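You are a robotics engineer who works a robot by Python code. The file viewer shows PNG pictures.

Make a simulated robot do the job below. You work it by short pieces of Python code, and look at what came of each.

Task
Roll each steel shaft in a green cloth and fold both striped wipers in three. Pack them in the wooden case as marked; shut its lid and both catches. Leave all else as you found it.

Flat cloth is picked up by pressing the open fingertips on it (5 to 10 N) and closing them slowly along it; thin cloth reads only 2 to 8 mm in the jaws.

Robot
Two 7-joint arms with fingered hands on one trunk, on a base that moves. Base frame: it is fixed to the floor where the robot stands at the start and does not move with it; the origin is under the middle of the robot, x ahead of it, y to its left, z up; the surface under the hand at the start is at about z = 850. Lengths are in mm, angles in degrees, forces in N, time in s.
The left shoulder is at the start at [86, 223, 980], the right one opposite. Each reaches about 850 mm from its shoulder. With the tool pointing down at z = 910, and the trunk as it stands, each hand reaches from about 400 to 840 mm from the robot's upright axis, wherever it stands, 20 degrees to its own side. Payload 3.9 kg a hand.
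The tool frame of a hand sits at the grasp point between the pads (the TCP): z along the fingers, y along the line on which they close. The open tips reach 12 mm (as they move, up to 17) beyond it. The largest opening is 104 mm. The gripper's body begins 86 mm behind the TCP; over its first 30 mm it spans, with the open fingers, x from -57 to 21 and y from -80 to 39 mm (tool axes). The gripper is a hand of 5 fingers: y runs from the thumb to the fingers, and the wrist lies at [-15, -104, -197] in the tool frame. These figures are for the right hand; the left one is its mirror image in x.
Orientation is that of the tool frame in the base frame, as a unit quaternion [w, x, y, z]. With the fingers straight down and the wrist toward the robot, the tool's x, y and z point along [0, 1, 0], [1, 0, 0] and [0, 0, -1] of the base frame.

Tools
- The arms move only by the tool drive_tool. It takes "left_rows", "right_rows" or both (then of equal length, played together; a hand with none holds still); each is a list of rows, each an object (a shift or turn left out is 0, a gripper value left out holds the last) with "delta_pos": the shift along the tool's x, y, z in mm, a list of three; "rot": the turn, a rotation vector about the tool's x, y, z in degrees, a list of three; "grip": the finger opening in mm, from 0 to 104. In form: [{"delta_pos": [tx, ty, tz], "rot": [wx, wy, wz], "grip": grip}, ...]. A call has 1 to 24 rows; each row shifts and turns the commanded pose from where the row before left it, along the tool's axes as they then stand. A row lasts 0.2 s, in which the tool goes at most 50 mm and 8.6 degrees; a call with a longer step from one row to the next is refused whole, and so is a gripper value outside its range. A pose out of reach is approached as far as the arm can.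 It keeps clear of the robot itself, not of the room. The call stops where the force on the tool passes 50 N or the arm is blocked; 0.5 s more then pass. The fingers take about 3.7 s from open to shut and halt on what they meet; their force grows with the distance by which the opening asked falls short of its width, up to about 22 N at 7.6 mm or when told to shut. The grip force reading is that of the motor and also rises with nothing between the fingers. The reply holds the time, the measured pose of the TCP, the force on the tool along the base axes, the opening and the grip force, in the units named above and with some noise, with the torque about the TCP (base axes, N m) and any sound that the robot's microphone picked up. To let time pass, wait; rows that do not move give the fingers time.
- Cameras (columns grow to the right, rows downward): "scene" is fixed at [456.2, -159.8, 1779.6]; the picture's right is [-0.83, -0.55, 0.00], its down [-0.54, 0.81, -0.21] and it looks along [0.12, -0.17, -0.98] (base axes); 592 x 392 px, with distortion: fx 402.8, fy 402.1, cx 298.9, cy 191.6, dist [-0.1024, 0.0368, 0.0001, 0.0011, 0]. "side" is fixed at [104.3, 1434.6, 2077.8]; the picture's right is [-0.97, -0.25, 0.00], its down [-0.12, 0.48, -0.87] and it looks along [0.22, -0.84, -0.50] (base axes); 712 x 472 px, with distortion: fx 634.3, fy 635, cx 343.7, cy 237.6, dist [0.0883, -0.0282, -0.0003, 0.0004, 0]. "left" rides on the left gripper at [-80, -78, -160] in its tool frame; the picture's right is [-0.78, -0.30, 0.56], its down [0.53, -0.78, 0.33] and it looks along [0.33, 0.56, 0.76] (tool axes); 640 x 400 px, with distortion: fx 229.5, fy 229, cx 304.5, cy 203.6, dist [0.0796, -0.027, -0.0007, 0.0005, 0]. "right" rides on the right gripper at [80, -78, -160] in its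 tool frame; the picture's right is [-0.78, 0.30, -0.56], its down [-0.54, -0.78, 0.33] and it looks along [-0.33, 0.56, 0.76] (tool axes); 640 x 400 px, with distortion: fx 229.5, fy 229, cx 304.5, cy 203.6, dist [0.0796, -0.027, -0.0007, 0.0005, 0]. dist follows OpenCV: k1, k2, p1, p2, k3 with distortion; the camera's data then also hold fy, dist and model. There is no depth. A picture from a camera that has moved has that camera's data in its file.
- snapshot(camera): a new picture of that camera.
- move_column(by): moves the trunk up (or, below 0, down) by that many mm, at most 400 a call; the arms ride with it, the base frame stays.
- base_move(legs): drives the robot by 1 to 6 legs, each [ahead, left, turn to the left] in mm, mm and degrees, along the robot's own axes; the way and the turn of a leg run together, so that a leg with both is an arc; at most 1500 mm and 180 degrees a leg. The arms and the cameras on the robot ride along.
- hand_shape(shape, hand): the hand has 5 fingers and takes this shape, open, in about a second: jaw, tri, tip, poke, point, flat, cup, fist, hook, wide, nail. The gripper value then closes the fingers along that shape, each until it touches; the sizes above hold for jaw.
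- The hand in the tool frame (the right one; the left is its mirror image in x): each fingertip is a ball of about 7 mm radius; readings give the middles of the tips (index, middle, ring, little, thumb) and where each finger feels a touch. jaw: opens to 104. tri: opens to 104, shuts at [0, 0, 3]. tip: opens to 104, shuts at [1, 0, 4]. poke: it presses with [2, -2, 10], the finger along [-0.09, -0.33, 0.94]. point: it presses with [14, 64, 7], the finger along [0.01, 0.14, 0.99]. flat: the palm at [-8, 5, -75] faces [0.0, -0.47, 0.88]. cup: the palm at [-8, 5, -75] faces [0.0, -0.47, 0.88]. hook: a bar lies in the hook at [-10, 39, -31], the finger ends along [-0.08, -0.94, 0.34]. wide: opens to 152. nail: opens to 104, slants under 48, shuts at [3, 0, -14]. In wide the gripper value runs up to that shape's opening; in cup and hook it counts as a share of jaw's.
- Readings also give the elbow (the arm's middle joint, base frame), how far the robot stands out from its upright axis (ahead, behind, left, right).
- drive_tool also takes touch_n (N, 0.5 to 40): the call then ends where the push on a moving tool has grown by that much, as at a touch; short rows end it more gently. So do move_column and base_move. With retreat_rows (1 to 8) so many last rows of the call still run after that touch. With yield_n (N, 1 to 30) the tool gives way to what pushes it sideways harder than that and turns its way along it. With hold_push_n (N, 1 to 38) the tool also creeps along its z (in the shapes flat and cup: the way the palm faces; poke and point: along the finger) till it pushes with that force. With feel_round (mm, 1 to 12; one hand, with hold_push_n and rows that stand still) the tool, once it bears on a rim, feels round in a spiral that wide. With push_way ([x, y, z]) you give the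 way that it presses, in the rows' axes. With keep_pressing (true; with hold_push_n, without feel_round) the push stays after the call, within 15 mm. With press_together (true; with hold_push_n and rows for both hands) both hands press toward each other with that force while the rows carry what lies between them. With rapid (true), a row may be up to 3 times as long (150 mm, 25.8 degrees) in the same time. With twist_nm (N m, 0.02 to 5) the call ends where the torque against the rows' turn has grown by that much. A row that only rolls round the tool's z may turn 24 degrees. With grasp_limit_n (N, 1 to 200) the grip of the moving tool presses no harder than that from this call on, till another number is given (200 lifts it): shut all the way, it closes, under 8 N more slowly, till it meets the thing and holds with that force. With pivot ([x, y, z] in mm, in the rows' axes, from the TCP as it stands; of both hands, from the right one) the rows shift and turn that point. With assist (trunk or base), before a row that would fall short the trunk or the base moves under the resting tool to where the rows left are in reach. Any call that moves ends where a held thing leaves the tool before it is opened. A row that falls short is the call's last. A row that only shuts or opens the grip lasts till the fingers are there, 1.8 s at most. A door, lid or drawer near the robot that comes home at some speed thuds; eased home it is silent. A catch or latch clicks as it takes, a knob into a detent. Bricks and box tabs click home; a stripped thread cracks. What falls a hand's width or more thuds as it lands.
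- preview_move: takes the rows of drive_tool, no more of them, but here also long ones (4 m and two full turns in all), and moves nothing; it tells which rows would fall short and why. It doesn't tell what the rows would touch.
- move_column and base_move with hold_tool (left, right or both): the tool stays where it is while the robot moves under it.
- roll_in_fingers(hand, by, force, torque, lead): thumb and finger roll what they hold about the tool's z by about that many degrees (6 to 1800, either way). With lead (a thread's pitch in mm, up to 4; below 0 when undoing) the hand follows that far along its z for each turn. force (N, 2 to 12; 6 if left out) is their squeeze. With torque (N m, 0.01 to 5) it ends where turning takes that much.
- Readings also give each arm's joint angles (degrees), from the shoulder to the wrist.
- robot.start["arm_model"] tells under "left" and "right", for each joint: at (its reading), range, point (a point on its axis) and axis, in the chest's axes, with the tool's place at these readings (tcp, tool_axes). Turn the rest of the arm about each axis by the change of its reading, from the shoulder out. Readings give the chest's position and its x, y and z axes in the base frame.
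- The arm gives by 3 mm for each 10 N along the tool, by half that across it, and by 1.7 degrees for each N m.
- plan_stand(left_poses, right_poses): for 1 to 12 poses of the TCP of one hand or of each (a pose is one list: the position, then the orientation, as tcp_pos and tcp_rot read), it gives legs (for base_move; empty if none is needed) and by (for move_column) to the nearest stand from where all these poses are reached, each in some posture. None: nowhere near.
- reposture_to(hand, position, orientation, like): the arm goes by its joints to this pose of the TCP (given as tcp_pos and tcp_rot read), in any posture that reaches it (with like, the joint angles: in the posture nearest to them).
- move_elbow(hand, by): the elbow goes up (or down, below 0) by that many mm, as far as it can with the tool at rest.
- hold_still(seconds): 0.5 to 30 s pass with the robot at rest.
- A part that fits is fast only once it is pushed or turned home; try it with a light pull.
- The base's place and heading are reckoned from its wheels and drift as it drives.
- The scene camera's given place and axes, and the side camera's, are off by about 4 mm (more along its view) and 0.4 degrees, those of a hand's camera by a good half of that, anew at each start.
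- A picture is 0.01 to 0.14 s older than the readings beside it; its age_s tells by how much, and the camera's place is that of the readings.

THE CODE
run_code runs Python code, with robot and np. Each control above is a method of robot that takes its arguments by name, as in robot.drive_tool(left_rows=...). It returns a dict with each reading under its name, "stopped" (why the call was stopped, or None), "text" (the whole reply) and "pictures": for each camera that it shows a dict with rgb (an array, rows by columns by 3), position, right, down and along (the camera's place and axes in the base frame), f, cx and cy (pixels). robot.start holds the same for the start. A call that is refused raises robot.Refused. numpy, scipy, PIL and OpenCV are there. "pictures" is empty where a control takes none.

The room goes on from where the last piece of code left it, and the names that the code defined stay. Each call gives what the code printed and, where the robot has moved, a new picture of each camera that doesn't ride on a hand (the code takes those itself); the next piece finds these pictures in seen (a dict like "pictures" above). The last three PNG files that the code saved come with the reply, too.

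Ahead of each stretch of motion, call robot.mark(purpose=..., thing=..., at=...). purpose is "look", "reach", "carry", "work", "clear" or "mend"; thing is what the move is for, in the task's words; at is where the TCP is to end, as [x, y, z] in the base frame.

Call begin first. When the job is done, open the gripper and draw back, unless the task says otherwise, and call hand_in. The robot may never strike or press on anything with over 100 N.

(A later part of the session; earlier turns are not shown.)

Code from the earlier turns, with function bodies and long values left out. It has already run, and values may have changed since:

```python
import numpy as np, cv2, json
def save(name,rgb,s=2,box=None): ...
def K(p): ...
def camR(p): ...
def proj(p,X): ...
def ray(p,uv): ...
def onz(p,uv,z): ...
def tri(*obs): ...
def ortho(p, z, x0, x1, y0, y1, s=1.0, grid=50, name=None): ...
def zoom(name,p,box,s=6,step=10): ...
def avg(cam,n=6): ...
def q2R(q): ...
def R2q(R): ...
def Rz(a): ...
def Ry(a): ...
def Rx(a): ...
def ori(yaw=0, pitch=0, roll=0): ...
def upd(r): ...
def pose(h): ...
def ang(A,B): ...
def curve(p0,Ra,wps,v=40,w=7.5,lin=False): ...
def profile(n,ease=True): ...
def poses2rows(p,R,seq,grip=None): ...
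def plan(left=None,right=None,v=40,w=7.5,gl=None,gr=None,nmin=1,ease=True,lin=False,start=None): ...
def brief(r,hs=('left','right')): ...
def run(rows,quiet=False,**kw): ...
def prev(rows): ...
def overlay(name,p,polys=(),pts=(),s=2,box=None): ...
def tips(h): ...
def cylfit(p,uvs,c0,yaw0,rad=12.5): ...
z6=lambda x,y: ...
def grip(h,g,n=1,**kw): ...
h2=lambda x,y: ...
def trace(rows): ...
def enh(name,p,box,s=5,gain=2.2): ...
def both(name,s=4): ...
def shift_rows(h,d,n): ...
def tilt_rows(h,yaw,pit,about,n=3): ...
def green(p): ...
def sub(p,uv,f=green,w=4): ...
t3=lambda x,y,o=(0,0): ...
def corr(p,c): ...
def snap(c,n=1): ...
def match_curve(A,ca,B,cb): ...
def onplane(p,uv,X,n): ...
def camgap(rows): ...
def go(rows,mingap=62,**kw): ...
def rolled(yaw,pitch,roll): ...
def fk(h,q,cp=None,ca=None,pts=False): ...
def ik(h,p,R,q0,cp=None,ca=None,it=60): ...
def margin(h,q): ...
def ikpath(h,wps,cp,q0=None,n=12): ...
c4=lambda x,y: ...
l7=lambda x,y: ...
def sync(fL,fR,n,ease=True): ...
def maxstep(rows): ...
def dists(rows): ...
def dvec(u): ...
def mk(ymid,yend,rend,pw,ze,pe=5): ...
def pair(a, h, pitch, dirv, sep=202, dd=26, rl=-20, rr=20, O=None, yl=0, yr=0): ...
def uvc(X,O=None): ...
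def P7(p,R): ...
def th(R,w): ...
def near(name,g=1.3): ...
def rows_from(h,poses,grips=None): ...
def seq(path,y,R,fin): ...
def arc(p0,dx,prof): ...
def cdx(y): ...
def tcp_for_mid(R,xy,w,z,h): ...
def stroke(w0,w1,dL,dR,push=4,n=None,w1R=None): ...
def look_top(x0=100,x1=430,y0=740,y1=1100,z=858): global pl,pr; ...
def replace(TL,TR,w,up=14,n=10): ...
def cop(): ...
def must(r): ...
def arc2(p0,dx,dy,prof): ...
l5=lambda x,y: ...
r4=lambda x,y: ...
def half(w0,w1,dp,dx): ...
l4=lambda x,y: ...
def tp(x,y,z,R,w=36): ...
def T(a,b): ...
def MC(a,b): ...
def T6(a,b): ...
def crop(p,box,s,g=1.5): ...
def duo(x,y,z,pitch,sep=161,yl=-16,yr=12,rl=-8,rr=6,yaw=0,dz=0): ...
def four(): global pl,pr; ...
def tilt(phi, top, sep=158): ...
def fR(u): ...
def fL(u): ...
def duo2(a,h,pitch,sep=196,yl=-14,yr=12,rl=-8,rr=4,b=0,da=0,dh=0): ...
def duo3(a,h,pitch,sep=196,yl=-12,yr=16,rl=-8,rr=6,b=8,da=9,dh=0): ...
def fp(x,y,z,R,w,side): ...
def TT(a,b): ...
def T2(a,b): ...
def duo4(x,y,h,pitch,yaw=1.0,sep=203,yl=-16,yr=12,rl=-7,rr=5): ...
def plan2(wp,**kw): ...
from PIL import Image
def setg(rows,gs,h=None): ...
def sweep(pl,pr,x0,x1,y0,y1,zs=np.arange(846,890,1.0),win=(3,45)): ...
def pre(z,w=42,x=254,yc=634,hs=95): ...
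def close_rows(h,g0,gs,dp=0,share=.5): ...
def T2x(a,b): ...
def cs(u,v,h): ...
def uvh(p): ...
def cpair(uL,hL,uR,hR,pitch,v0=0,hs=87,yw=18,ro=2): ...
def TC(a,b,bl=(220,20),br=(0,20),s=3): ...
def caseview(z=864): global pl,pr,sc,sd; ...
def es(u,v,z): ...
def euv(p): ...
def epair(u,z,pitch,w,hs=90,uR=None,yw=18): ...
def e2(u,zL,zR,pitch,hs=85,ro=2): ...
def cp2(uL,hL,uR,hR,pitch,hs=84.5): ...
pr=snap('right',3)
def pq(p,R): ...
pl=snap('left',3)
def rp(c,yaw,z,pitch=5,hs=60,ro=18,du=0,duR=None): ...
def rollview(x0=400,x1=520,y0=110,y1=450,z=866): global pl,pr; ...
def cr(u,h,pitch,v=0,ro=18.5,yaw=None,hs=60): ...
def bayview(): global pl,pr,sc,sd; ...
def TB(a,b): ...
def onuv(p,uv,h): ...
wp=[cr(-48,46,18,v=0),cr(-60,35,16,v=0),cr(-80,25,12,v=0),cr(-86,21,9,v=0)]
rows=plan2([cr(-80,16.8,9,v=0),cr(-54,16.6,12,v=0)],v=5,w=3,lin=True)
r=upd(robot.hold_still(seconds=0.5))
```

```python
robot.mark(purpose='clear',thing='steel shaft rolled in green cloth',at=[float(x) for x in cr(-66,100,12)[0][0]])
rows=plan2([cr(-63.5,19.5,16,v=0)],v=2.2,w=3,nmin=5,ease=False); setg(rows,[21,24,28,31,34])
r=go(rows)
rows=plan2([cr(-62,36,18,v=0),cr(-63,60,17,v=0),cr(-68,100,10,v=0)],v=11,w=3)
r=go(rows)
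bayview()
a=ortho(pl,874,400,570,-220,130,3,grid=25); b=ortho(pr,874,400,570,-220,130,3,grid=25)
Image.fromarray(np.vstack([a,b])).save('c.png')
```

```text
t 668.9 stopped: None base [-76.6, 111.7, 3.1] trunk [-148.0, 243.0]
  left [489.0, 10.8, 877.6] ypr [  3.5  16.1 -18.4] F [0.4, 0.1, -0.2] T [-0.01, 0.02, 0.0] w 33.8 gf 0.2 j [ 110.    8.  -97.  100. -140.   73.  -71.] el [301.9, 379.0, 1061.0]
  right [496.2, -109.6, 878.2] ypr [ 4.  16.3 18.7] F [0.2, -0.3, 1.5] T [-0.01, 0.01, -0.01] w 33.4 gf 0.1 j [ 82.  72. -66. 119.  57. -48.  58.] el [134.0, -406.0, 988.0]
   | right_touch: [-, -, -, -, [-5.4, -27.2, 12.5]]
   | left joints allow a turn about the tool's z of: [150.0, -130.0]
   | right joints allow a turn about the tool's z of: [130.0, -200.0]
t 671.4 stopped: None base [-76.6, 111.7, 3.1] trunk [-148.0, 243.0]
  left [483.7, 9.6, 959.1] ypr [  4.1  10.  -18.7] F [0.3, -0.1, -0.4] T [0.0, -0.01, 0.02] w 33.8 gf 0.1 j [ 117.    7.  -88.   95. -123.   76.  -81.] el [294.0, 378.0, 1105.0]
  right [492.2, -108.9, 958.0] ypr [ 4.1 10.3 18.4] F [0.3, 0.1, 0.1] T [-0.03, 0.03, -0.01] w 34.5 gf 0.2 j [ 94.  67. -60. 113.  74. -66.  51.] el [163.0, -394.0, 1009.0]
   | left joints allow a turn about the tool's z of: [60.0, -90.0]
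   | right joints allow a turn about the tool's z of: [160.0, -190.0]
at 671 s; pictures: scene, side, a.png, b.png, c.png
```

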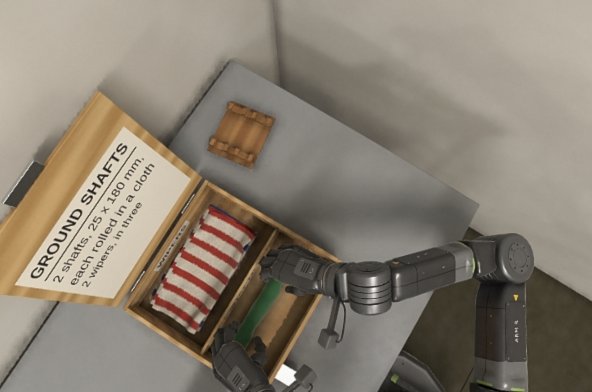

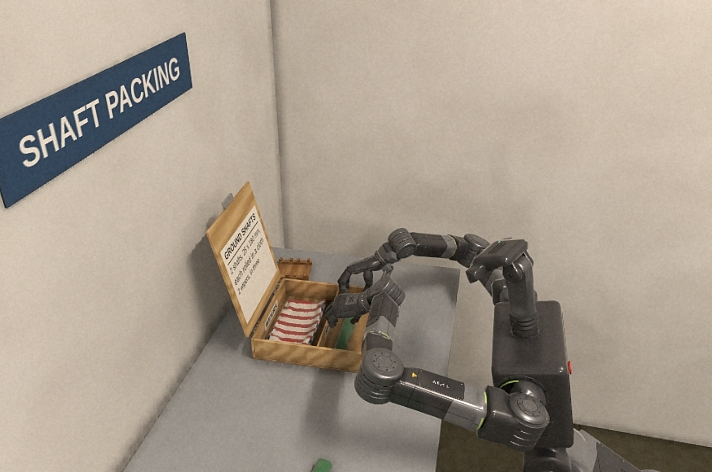

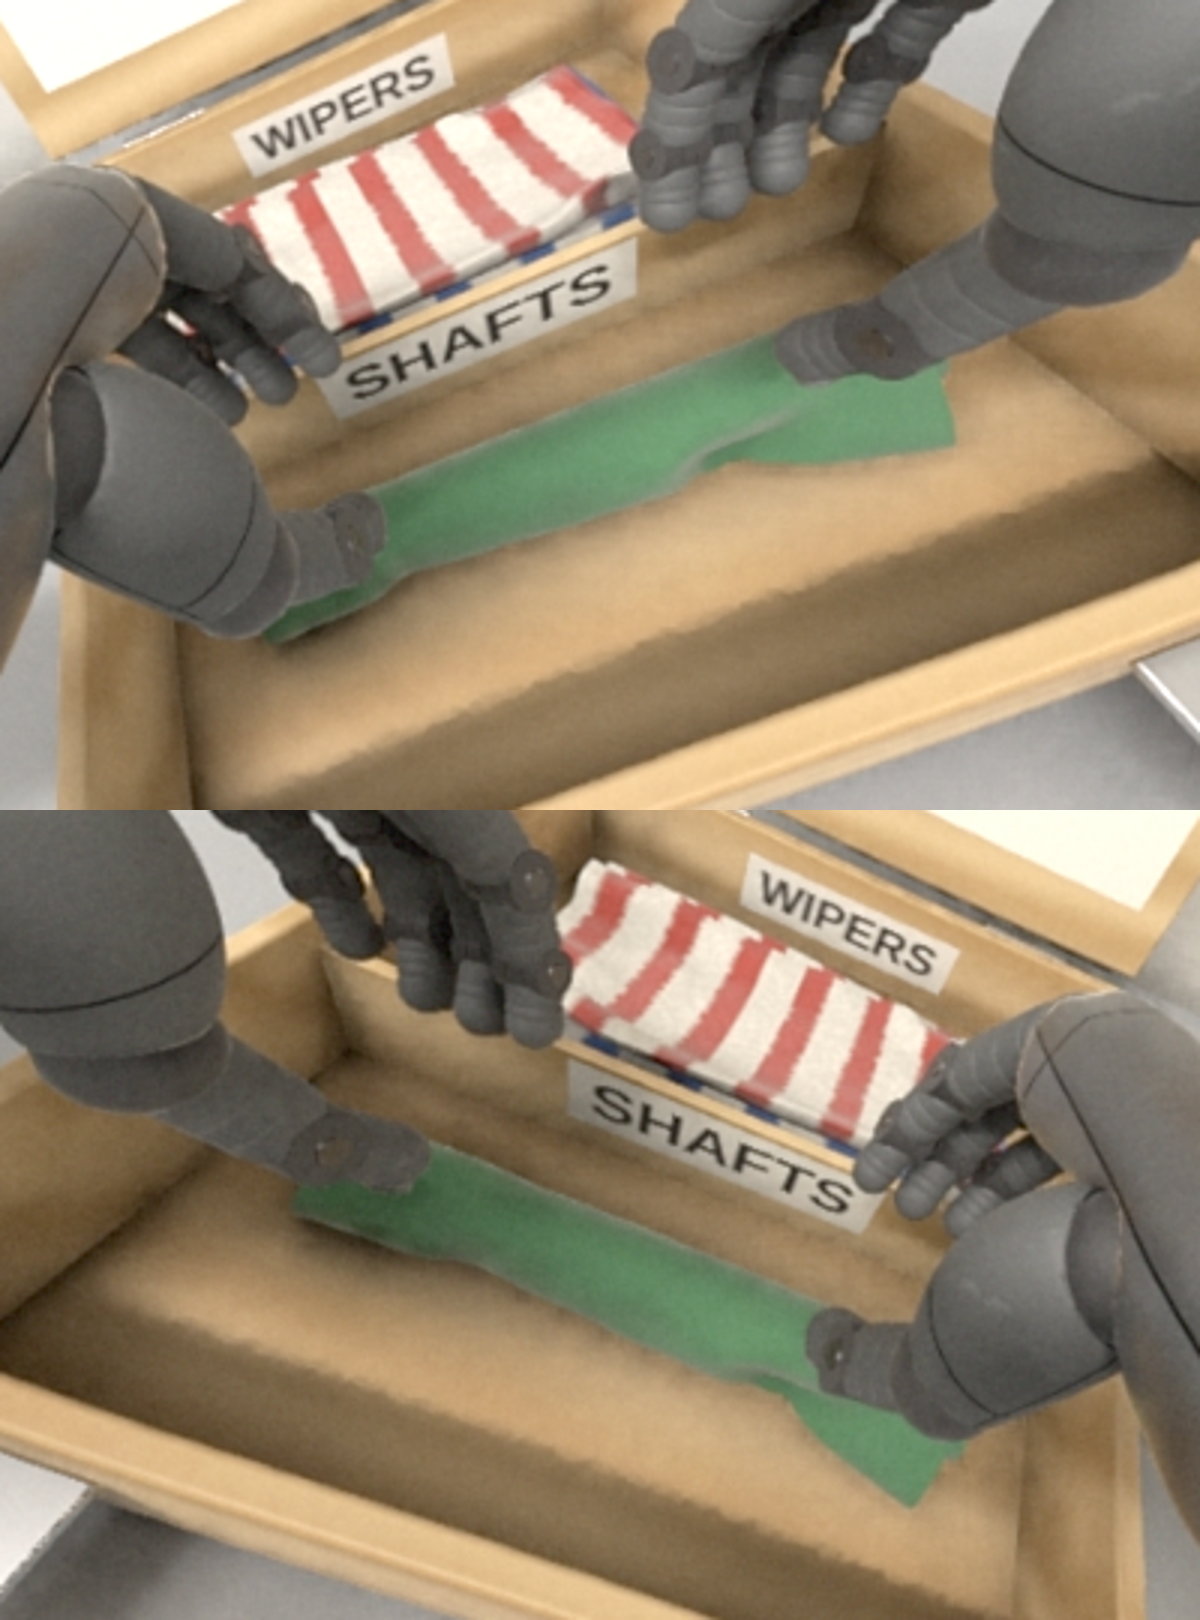

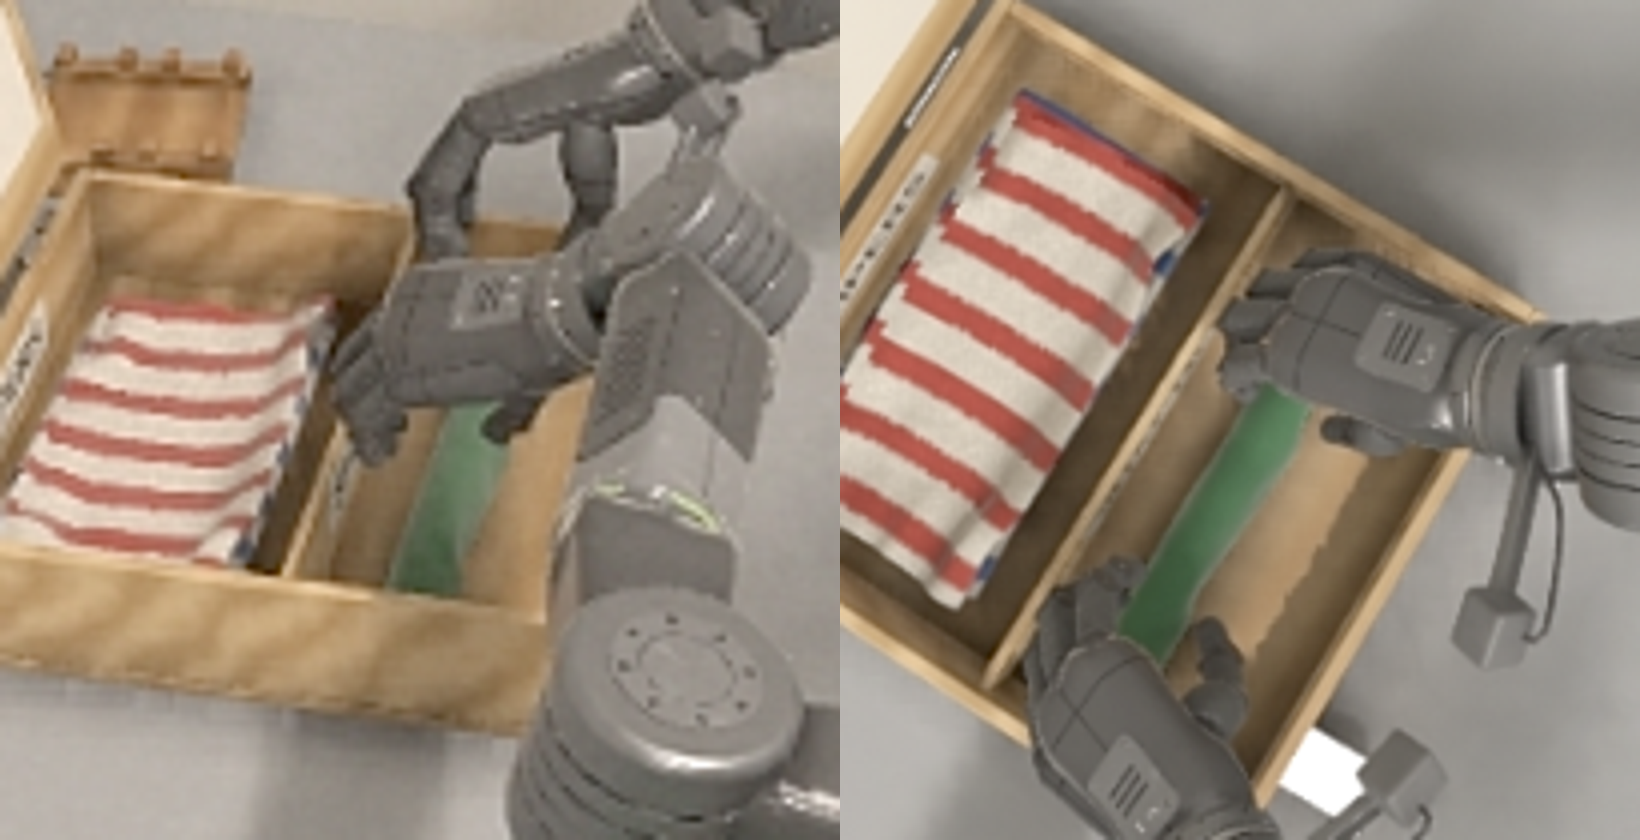

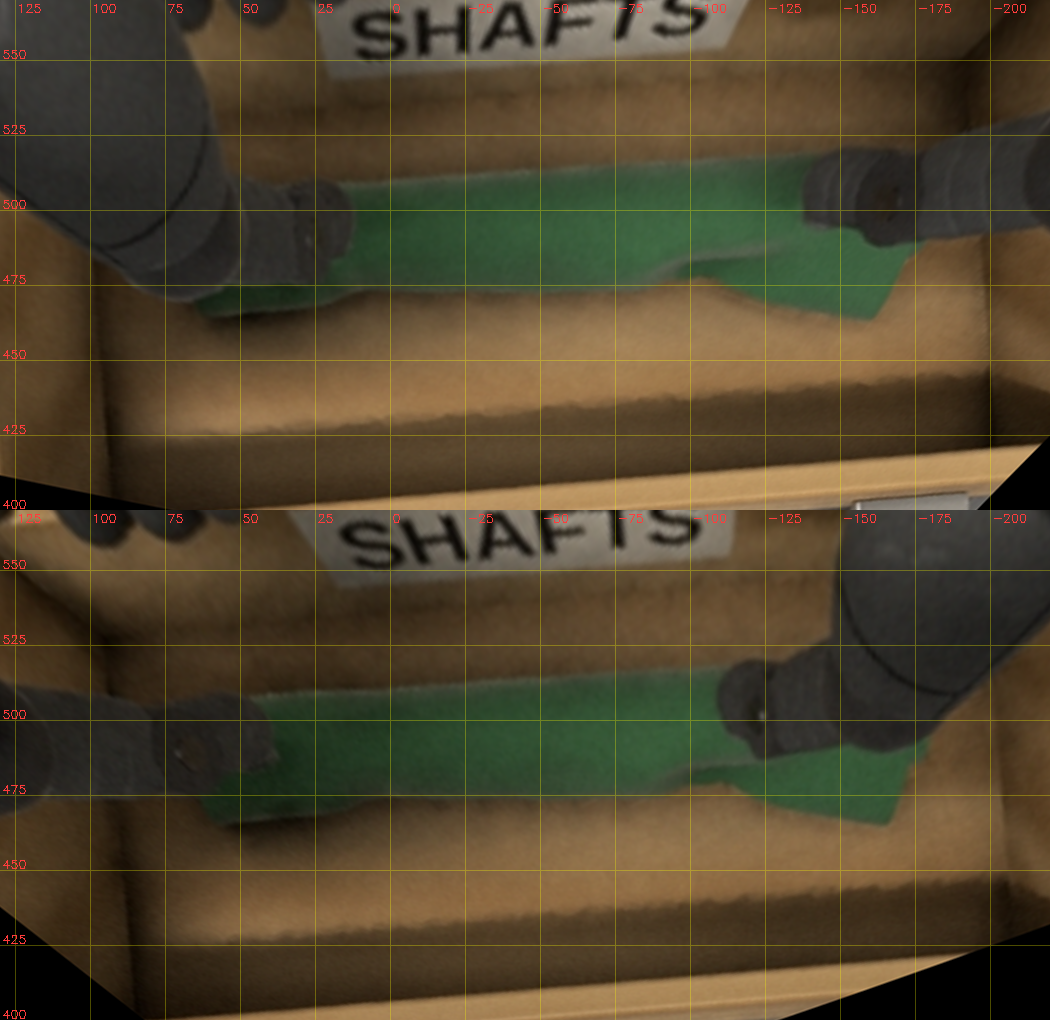

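```python
robot.mark(purpose='work',thing='steel shaft rolled in green cloth',at=[float(x) for x in cr(-72,28,10)[0][0]])
rows=plan2([cr(-92,66,8,v=0),cr(-95,29,8,v=0)],v=11,w=3,gl=8,gr=8)
r=must(go(rows))
rows=plan2([cr(-72,28,10,v=0)],v=3.5,w=3)
r=must(go(rows))
robot.mark(purpose='clear',thing='steel shaft rolled in green cloth',at=[float(x) for x in cr(-80,105,8)[0][0]])
rows=plan2([cr(-80,42,10,v=0),cr(-82,105,8,v=0)],v=14,w=3)
r=must(go(rows))
bayview()
a=ortho(pl,874,400,570,-220,130,3,grid=25); b=ortho(pr,874,400,570,-220,130,3,grid=25)
Image.fromarray(np.vstack([a,b])).save('c.png')
```

```text
t 673.7 stopped: None base [-76.6, 111.7, 3.1] trunk [-148.0, 243.0]
  left [456.7, 8.2, 887.6] ypr [  4.1   8.2 -18.3] F [0.1, 0.0, 0.0] T [0.01, 0.02, 0.03] w 8.3 gf 0.0 j [ 111.    8.  -93.  101. -130.   76.  -73.] el [301.0, 379.0, 1072.0]
  right [464.7, -111.2, 887.7] ypr [ 3.8  7.9 18.7] F [0.4, 0.0, -0.4] T [0.01, 0.01, 0.01] w 7.1 gf 0.1 j [ 86.  73. -65. 120.  68. -58.  55.] el [132.0, -408.0, 997.0]
   | left joints allow a turn about the tool's z of: [60.0, -130.0]
   | right joints allow a turn about the tool's z of: [130.0, -200.0]
t 676.0 stopped: None base [-76.6, 111.7, 3.1] trunk [-148.0, 243.0]
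  left [478.5, 10.1, 888.3] ypr [  4.1  10.  -18.7] F [-1.6, -0.4, 2.8] T [0.09, -0.02, 0.09] w 8.5 gf 0.1 j [ 111.    8.  -94.   98. -131.   73.  -74.] el [301.0, 380.0, 1069.0]
  right [487.3, -110.8, 888.5] ypr [ 4.3 10.1 18.2] F [-1.5, 0.5, 2.8] T [-0.11, -0.02, -0.06] w 7.6 gf 0.1 j [ 86.  70. -65. 117.  67. -56.  53.] el [144.0, -402.0, 993.0]
   | left joints allow a turn about the tool's z of: [60.0, -110.0]
   | right joints allow a turn about the tool's z of: [140.0, -200.0]
t 678.2 stopped: None base [-76.6, 111.7, 3.1] trunk [-148.0, 243.0]
  left [470.5, 9.0, 962.3] ypr [  3.8   8.  -18.8] F [0.1, -0.2, 0.1] T [0.03, 0.02, 0.04] w 8.1 gf 0.1 j [ 117.    8.  -88.   96. -120.   77.  -81.] el [292.0, 379.0, 1109.0]
  right [478.5, -110.5, 963.2] ypr [ 3.7  8.1 18.6] F [0.4, 0.8, -0.1] T [-0.09, 0.05, -0.07] w 6.7 gf 0.2 j [ 96.  68. -61. 114.  76. -68.  52.] el [158.0, -396.0, 1015.0]
   | left joints allow a turn about the tool's z of: [60.0, -90.0]
   | right joints allow a turn about the tool's z of: [160.0, -190.0]
at 678 s; pictures: scene, side, a.png, b.png, c.png
```

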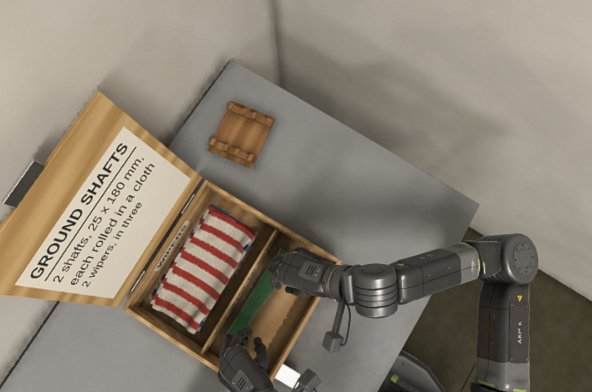

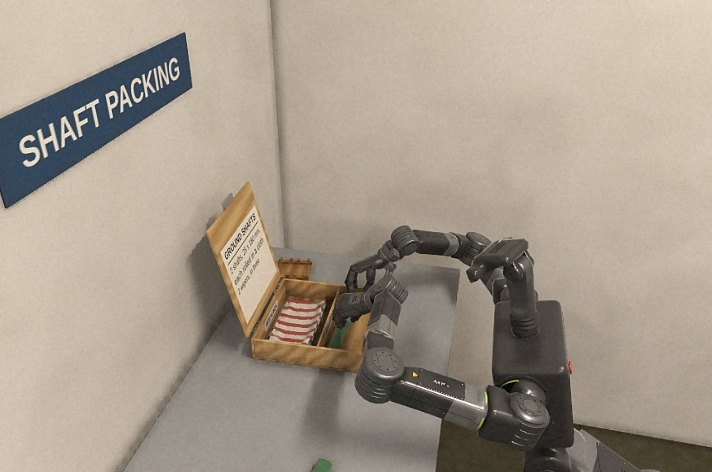

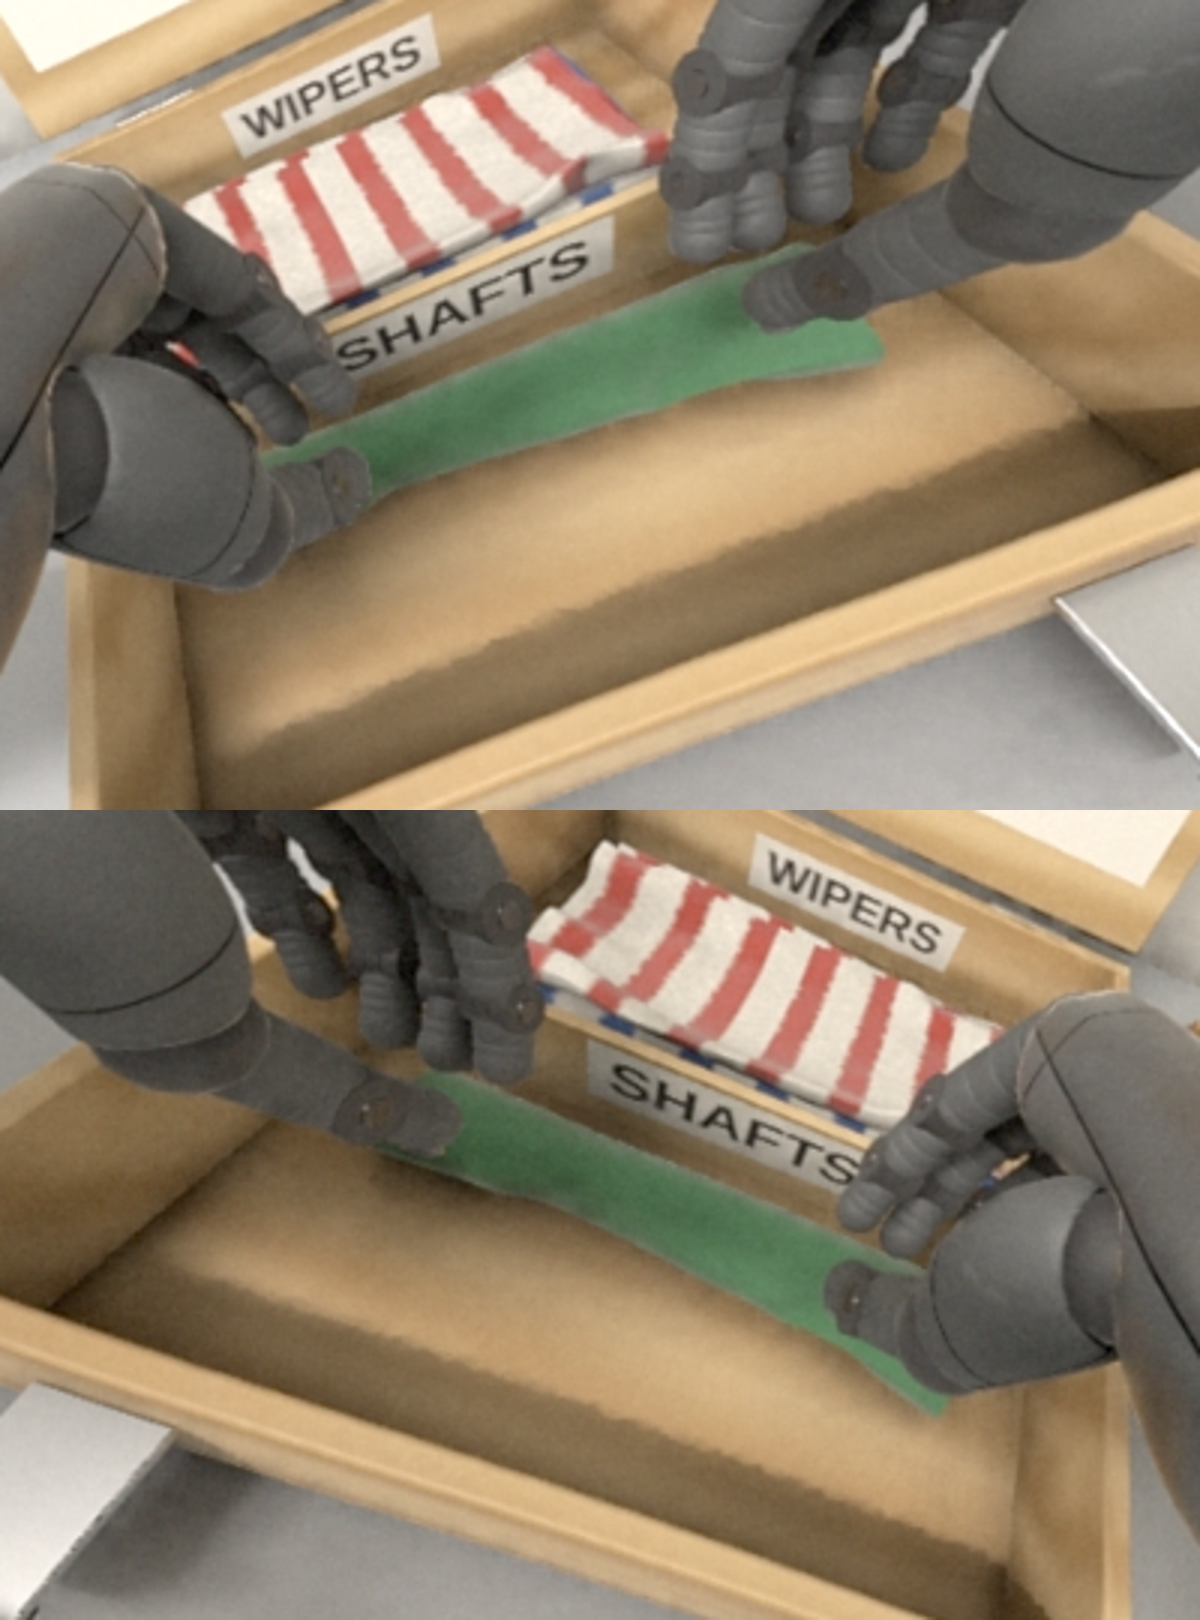

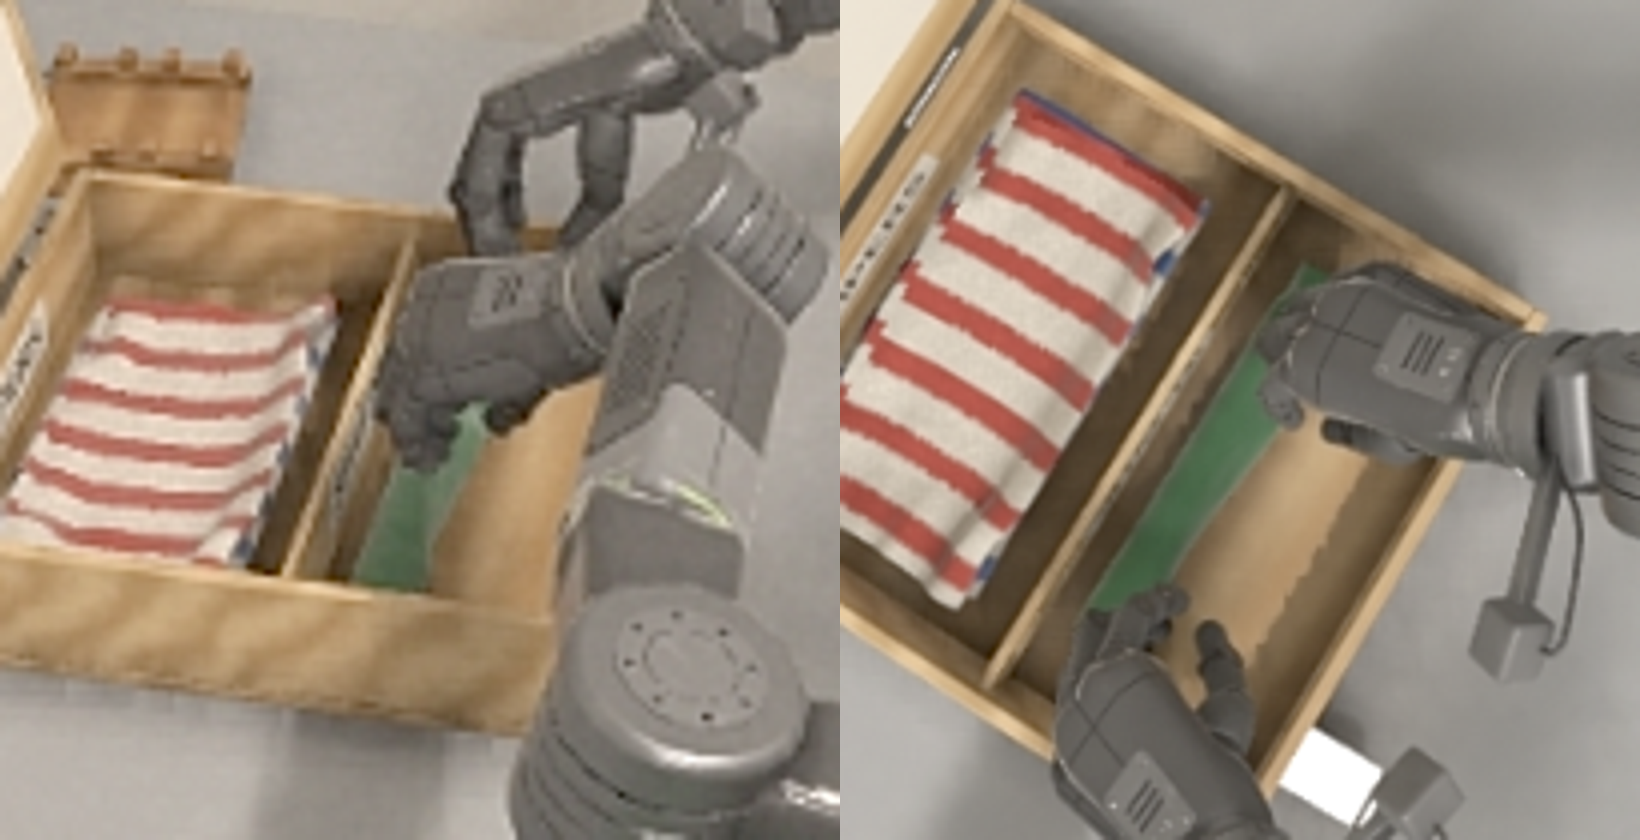

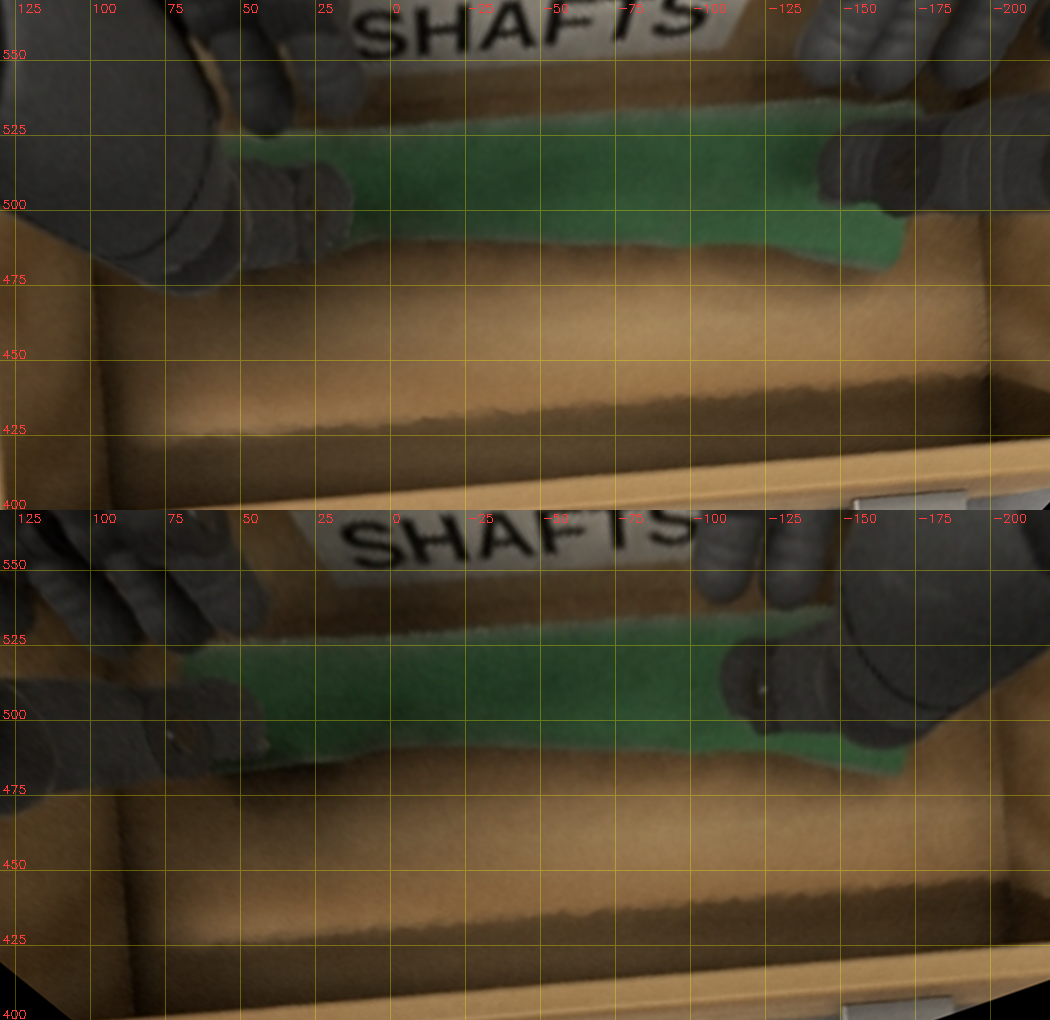

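```python
robot.mark(purpose='reach',thing='second steel shaft rolled in green cloth',at=[462,612,925])
r=upd(robot.base_move(legs=[[-66,484,-15]])); brief(r)
a=rp((448,555),-14,928,du=0,ro=18.5)
rows=plan2([a],v=32,w=4,gl=50,gr=50)
print(camgap(rows))
r=must(go(rows))
rollview(380,520,400,720)
```

```text
t 681.5 stopped: None base [-110.2, 594.5, -11.0] trunk [-149.0, 242.0]
  left [397.8, 361.0, 962.5] ypr [-10.3   8.1 -18.7] F [-0.2, -0.1, 0.0] T [0.02, -0.02, 0.06] w 8.1 gf 0.2 j [ 117.    8.  -88.   96. -120.   77.  -81.] el [315.0, 763.0, 1109.0]
  right [377.0, 243.2, 963.1] ypr [-10.3   7.8  18.6] F [1.0, -0.1, 0.1] T [-0.01, 0.12, 0.03] w 6.7 gf 0.0 j [ 96.  68. -61. 114.  76. -68.  52.] el [-2.0, 43.0, 1015.0]
[70, 70, 70, 70, 70, 69, 69, 69, 69, 69, 69]
t 685.0 stopped: None base [-110.2, 594.6, -11.1] trunk [-149.0, 242.0]
  left [462.7, 613.0, 928.1] ypr [-14.    5.2 -18.7] F [0.1, 0.0, 0.3] T [0.03, 0.04, 0.02] w 49.0 gf 0.2 j [ 111.   52.  -86.  114. -111.   63. -109.] el [259.0, 999.0, 1058.0]
  right [434.5, 496.6, 927.6] ypr [-13.9   5.1  18.7] F [0.5, -0.3, -0.2] T [0.03, 0.04, 0.03] w 48.3 gf 0.0 j [100.  26. -72. 109.  53. -85.  88.] el [190.0, 180.0, 1015.0]
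   | left joints allow a turn about the tool's z of: [40.0, -320.0]
   | right joints allow a turn about the tool's z of: [110.0, -220.0]
at 685 s; pictures: scene, side, c.png, a.png
```

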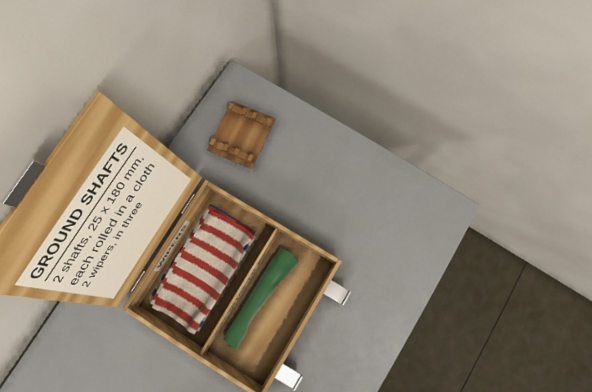

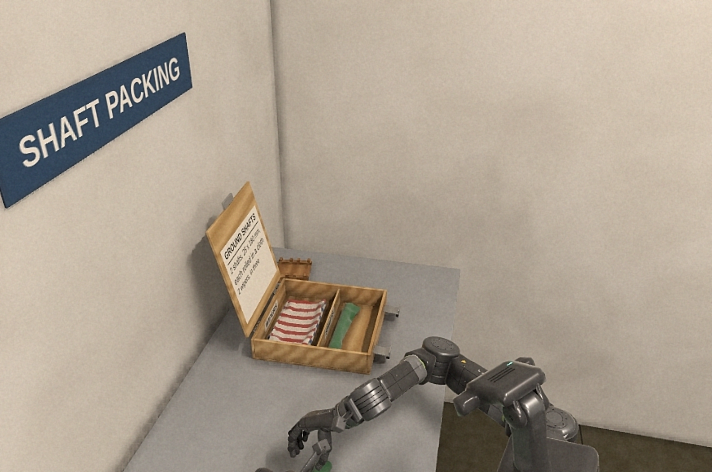

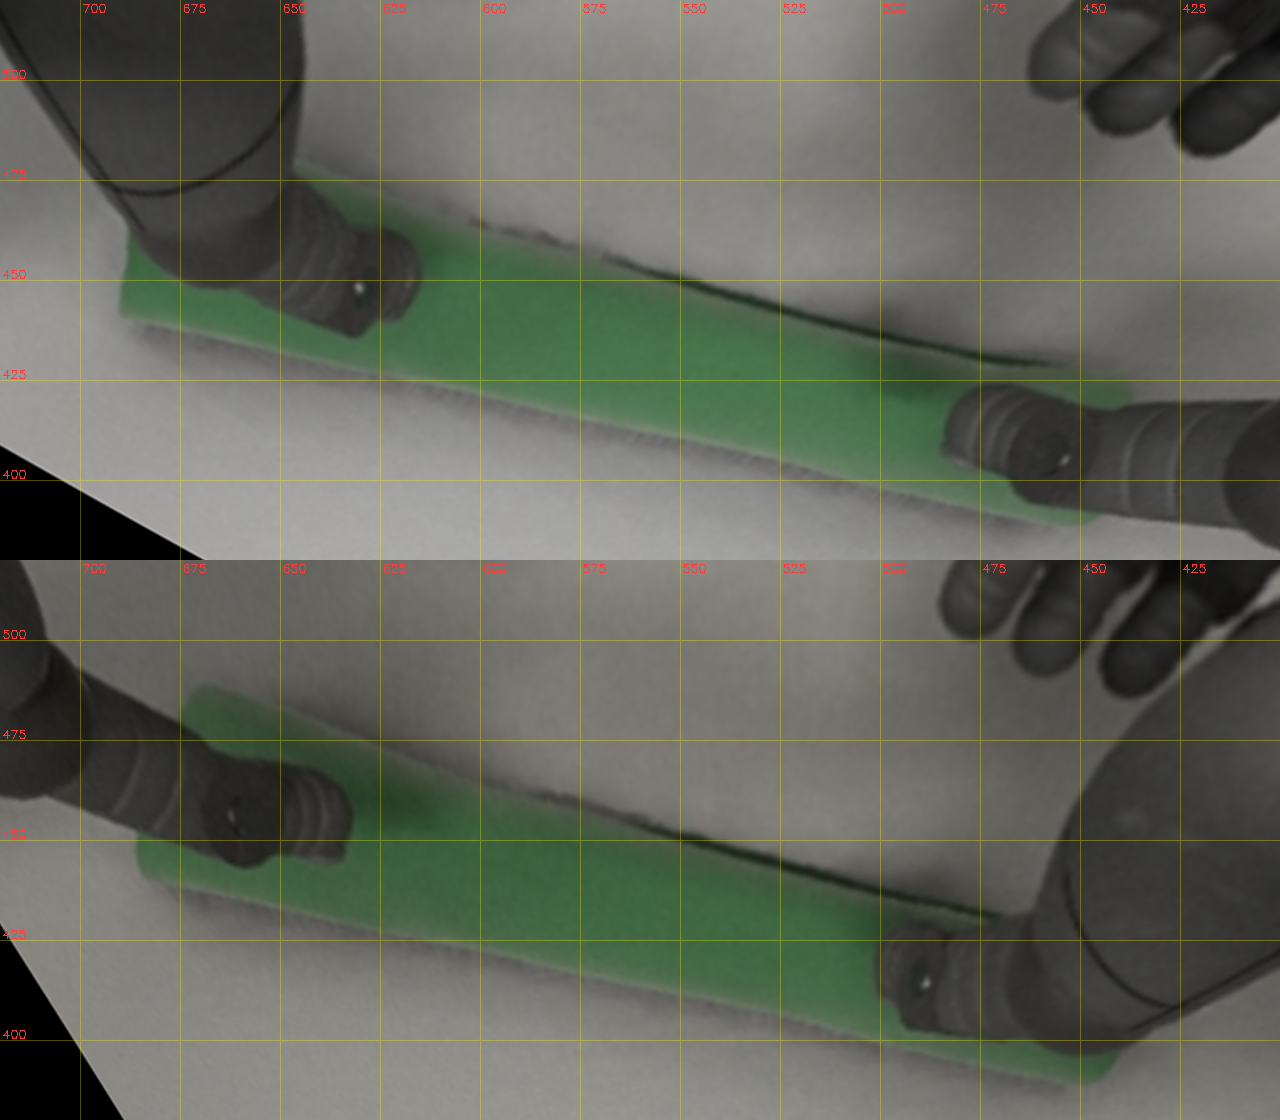

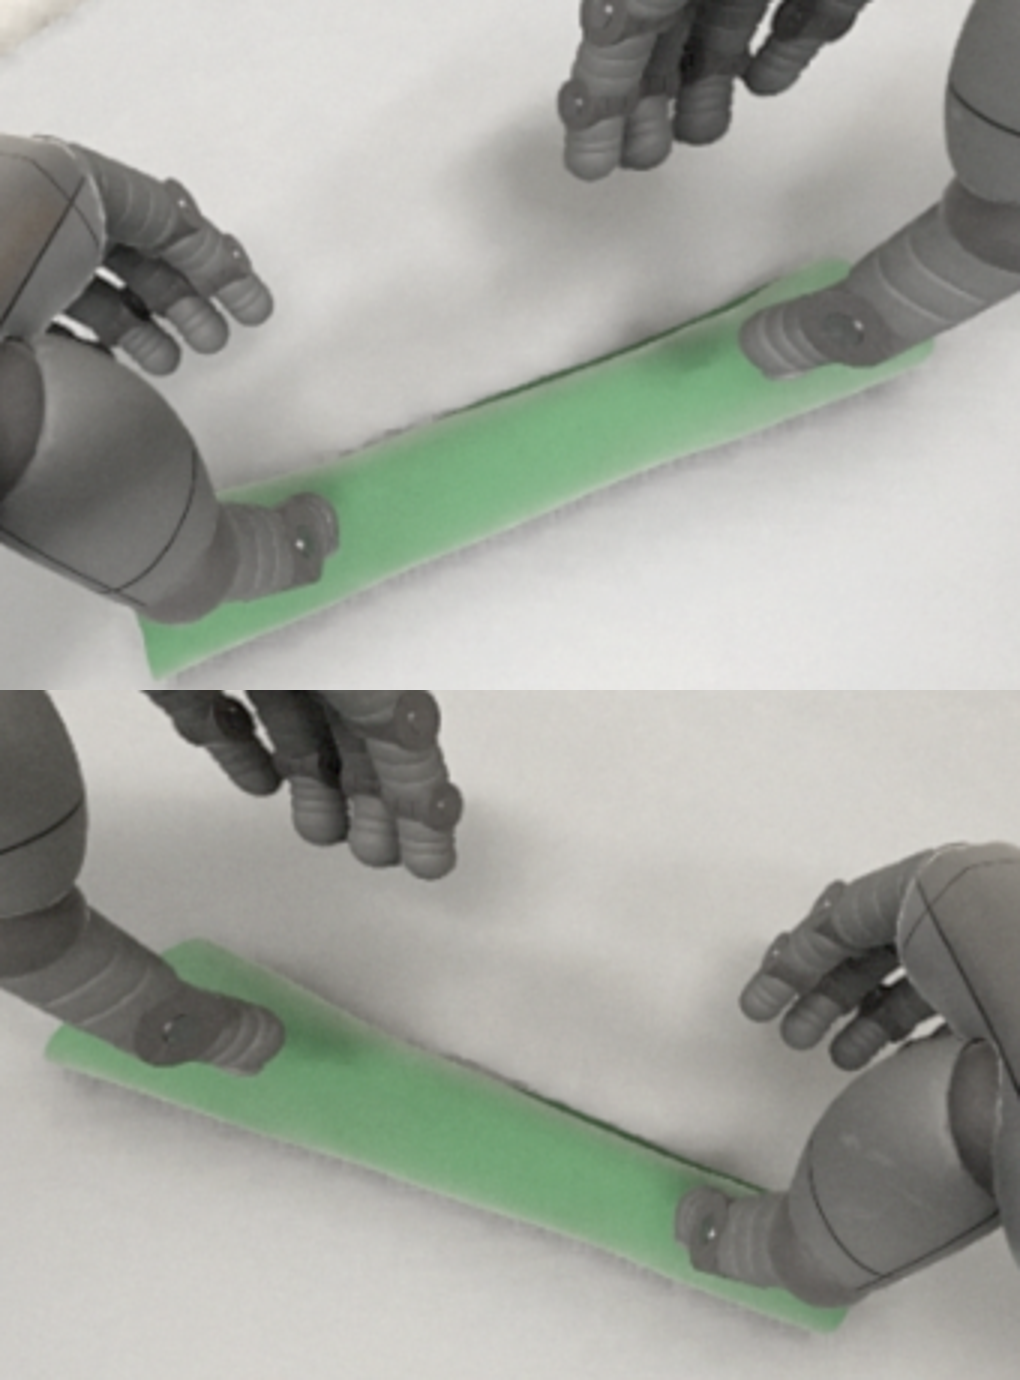

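```python
import inspect
print(pose('left'),pose('right'))
```

```text
(array([462.7, 613. , 928.1]), array([[ 0.25714263,  0.96635438,  0.00607372],
       [ 0.91232125, -0.24068254, -0.33127307],
       [-0.31866534,  0.09072561, -0.94351537]])) (array([434.5, 496.6, 927.6]), array([[ 0.2004144 ,  0.9666191 ,  0.15962952],
       [ 0.92631922, -0.24001428,  0.29038913],
       [ 0.31900904,  0.08966973, -0.94350017]]))
at 685 s; pictures: none, as the robot has not moved
```

```python
rollview(370,510,410,710,866)
print(tips('left'),tips('right'))
```

```text
[[491.83983182 597.97543334 928.36944087]
 [496.27391351 614.51160702 922.80402267]
 [500.94067643 630.45506636 922.00563175]
 [507.11692498 647.3228416  928.52346208]
 [431.23334644 619.62092152 922.60517407]] [[467.28842763 495.44272067 927.91578125]
 [463.42219323 479.97152599 922.60594448]
 [459.81648055 463.14434497 922.01028097]
 [457.51966064 445.34412237 928.11983854]
 [403.52776342 505.14996065 921.91768235]]
at 685 s; pictures: c.png, a.png
```

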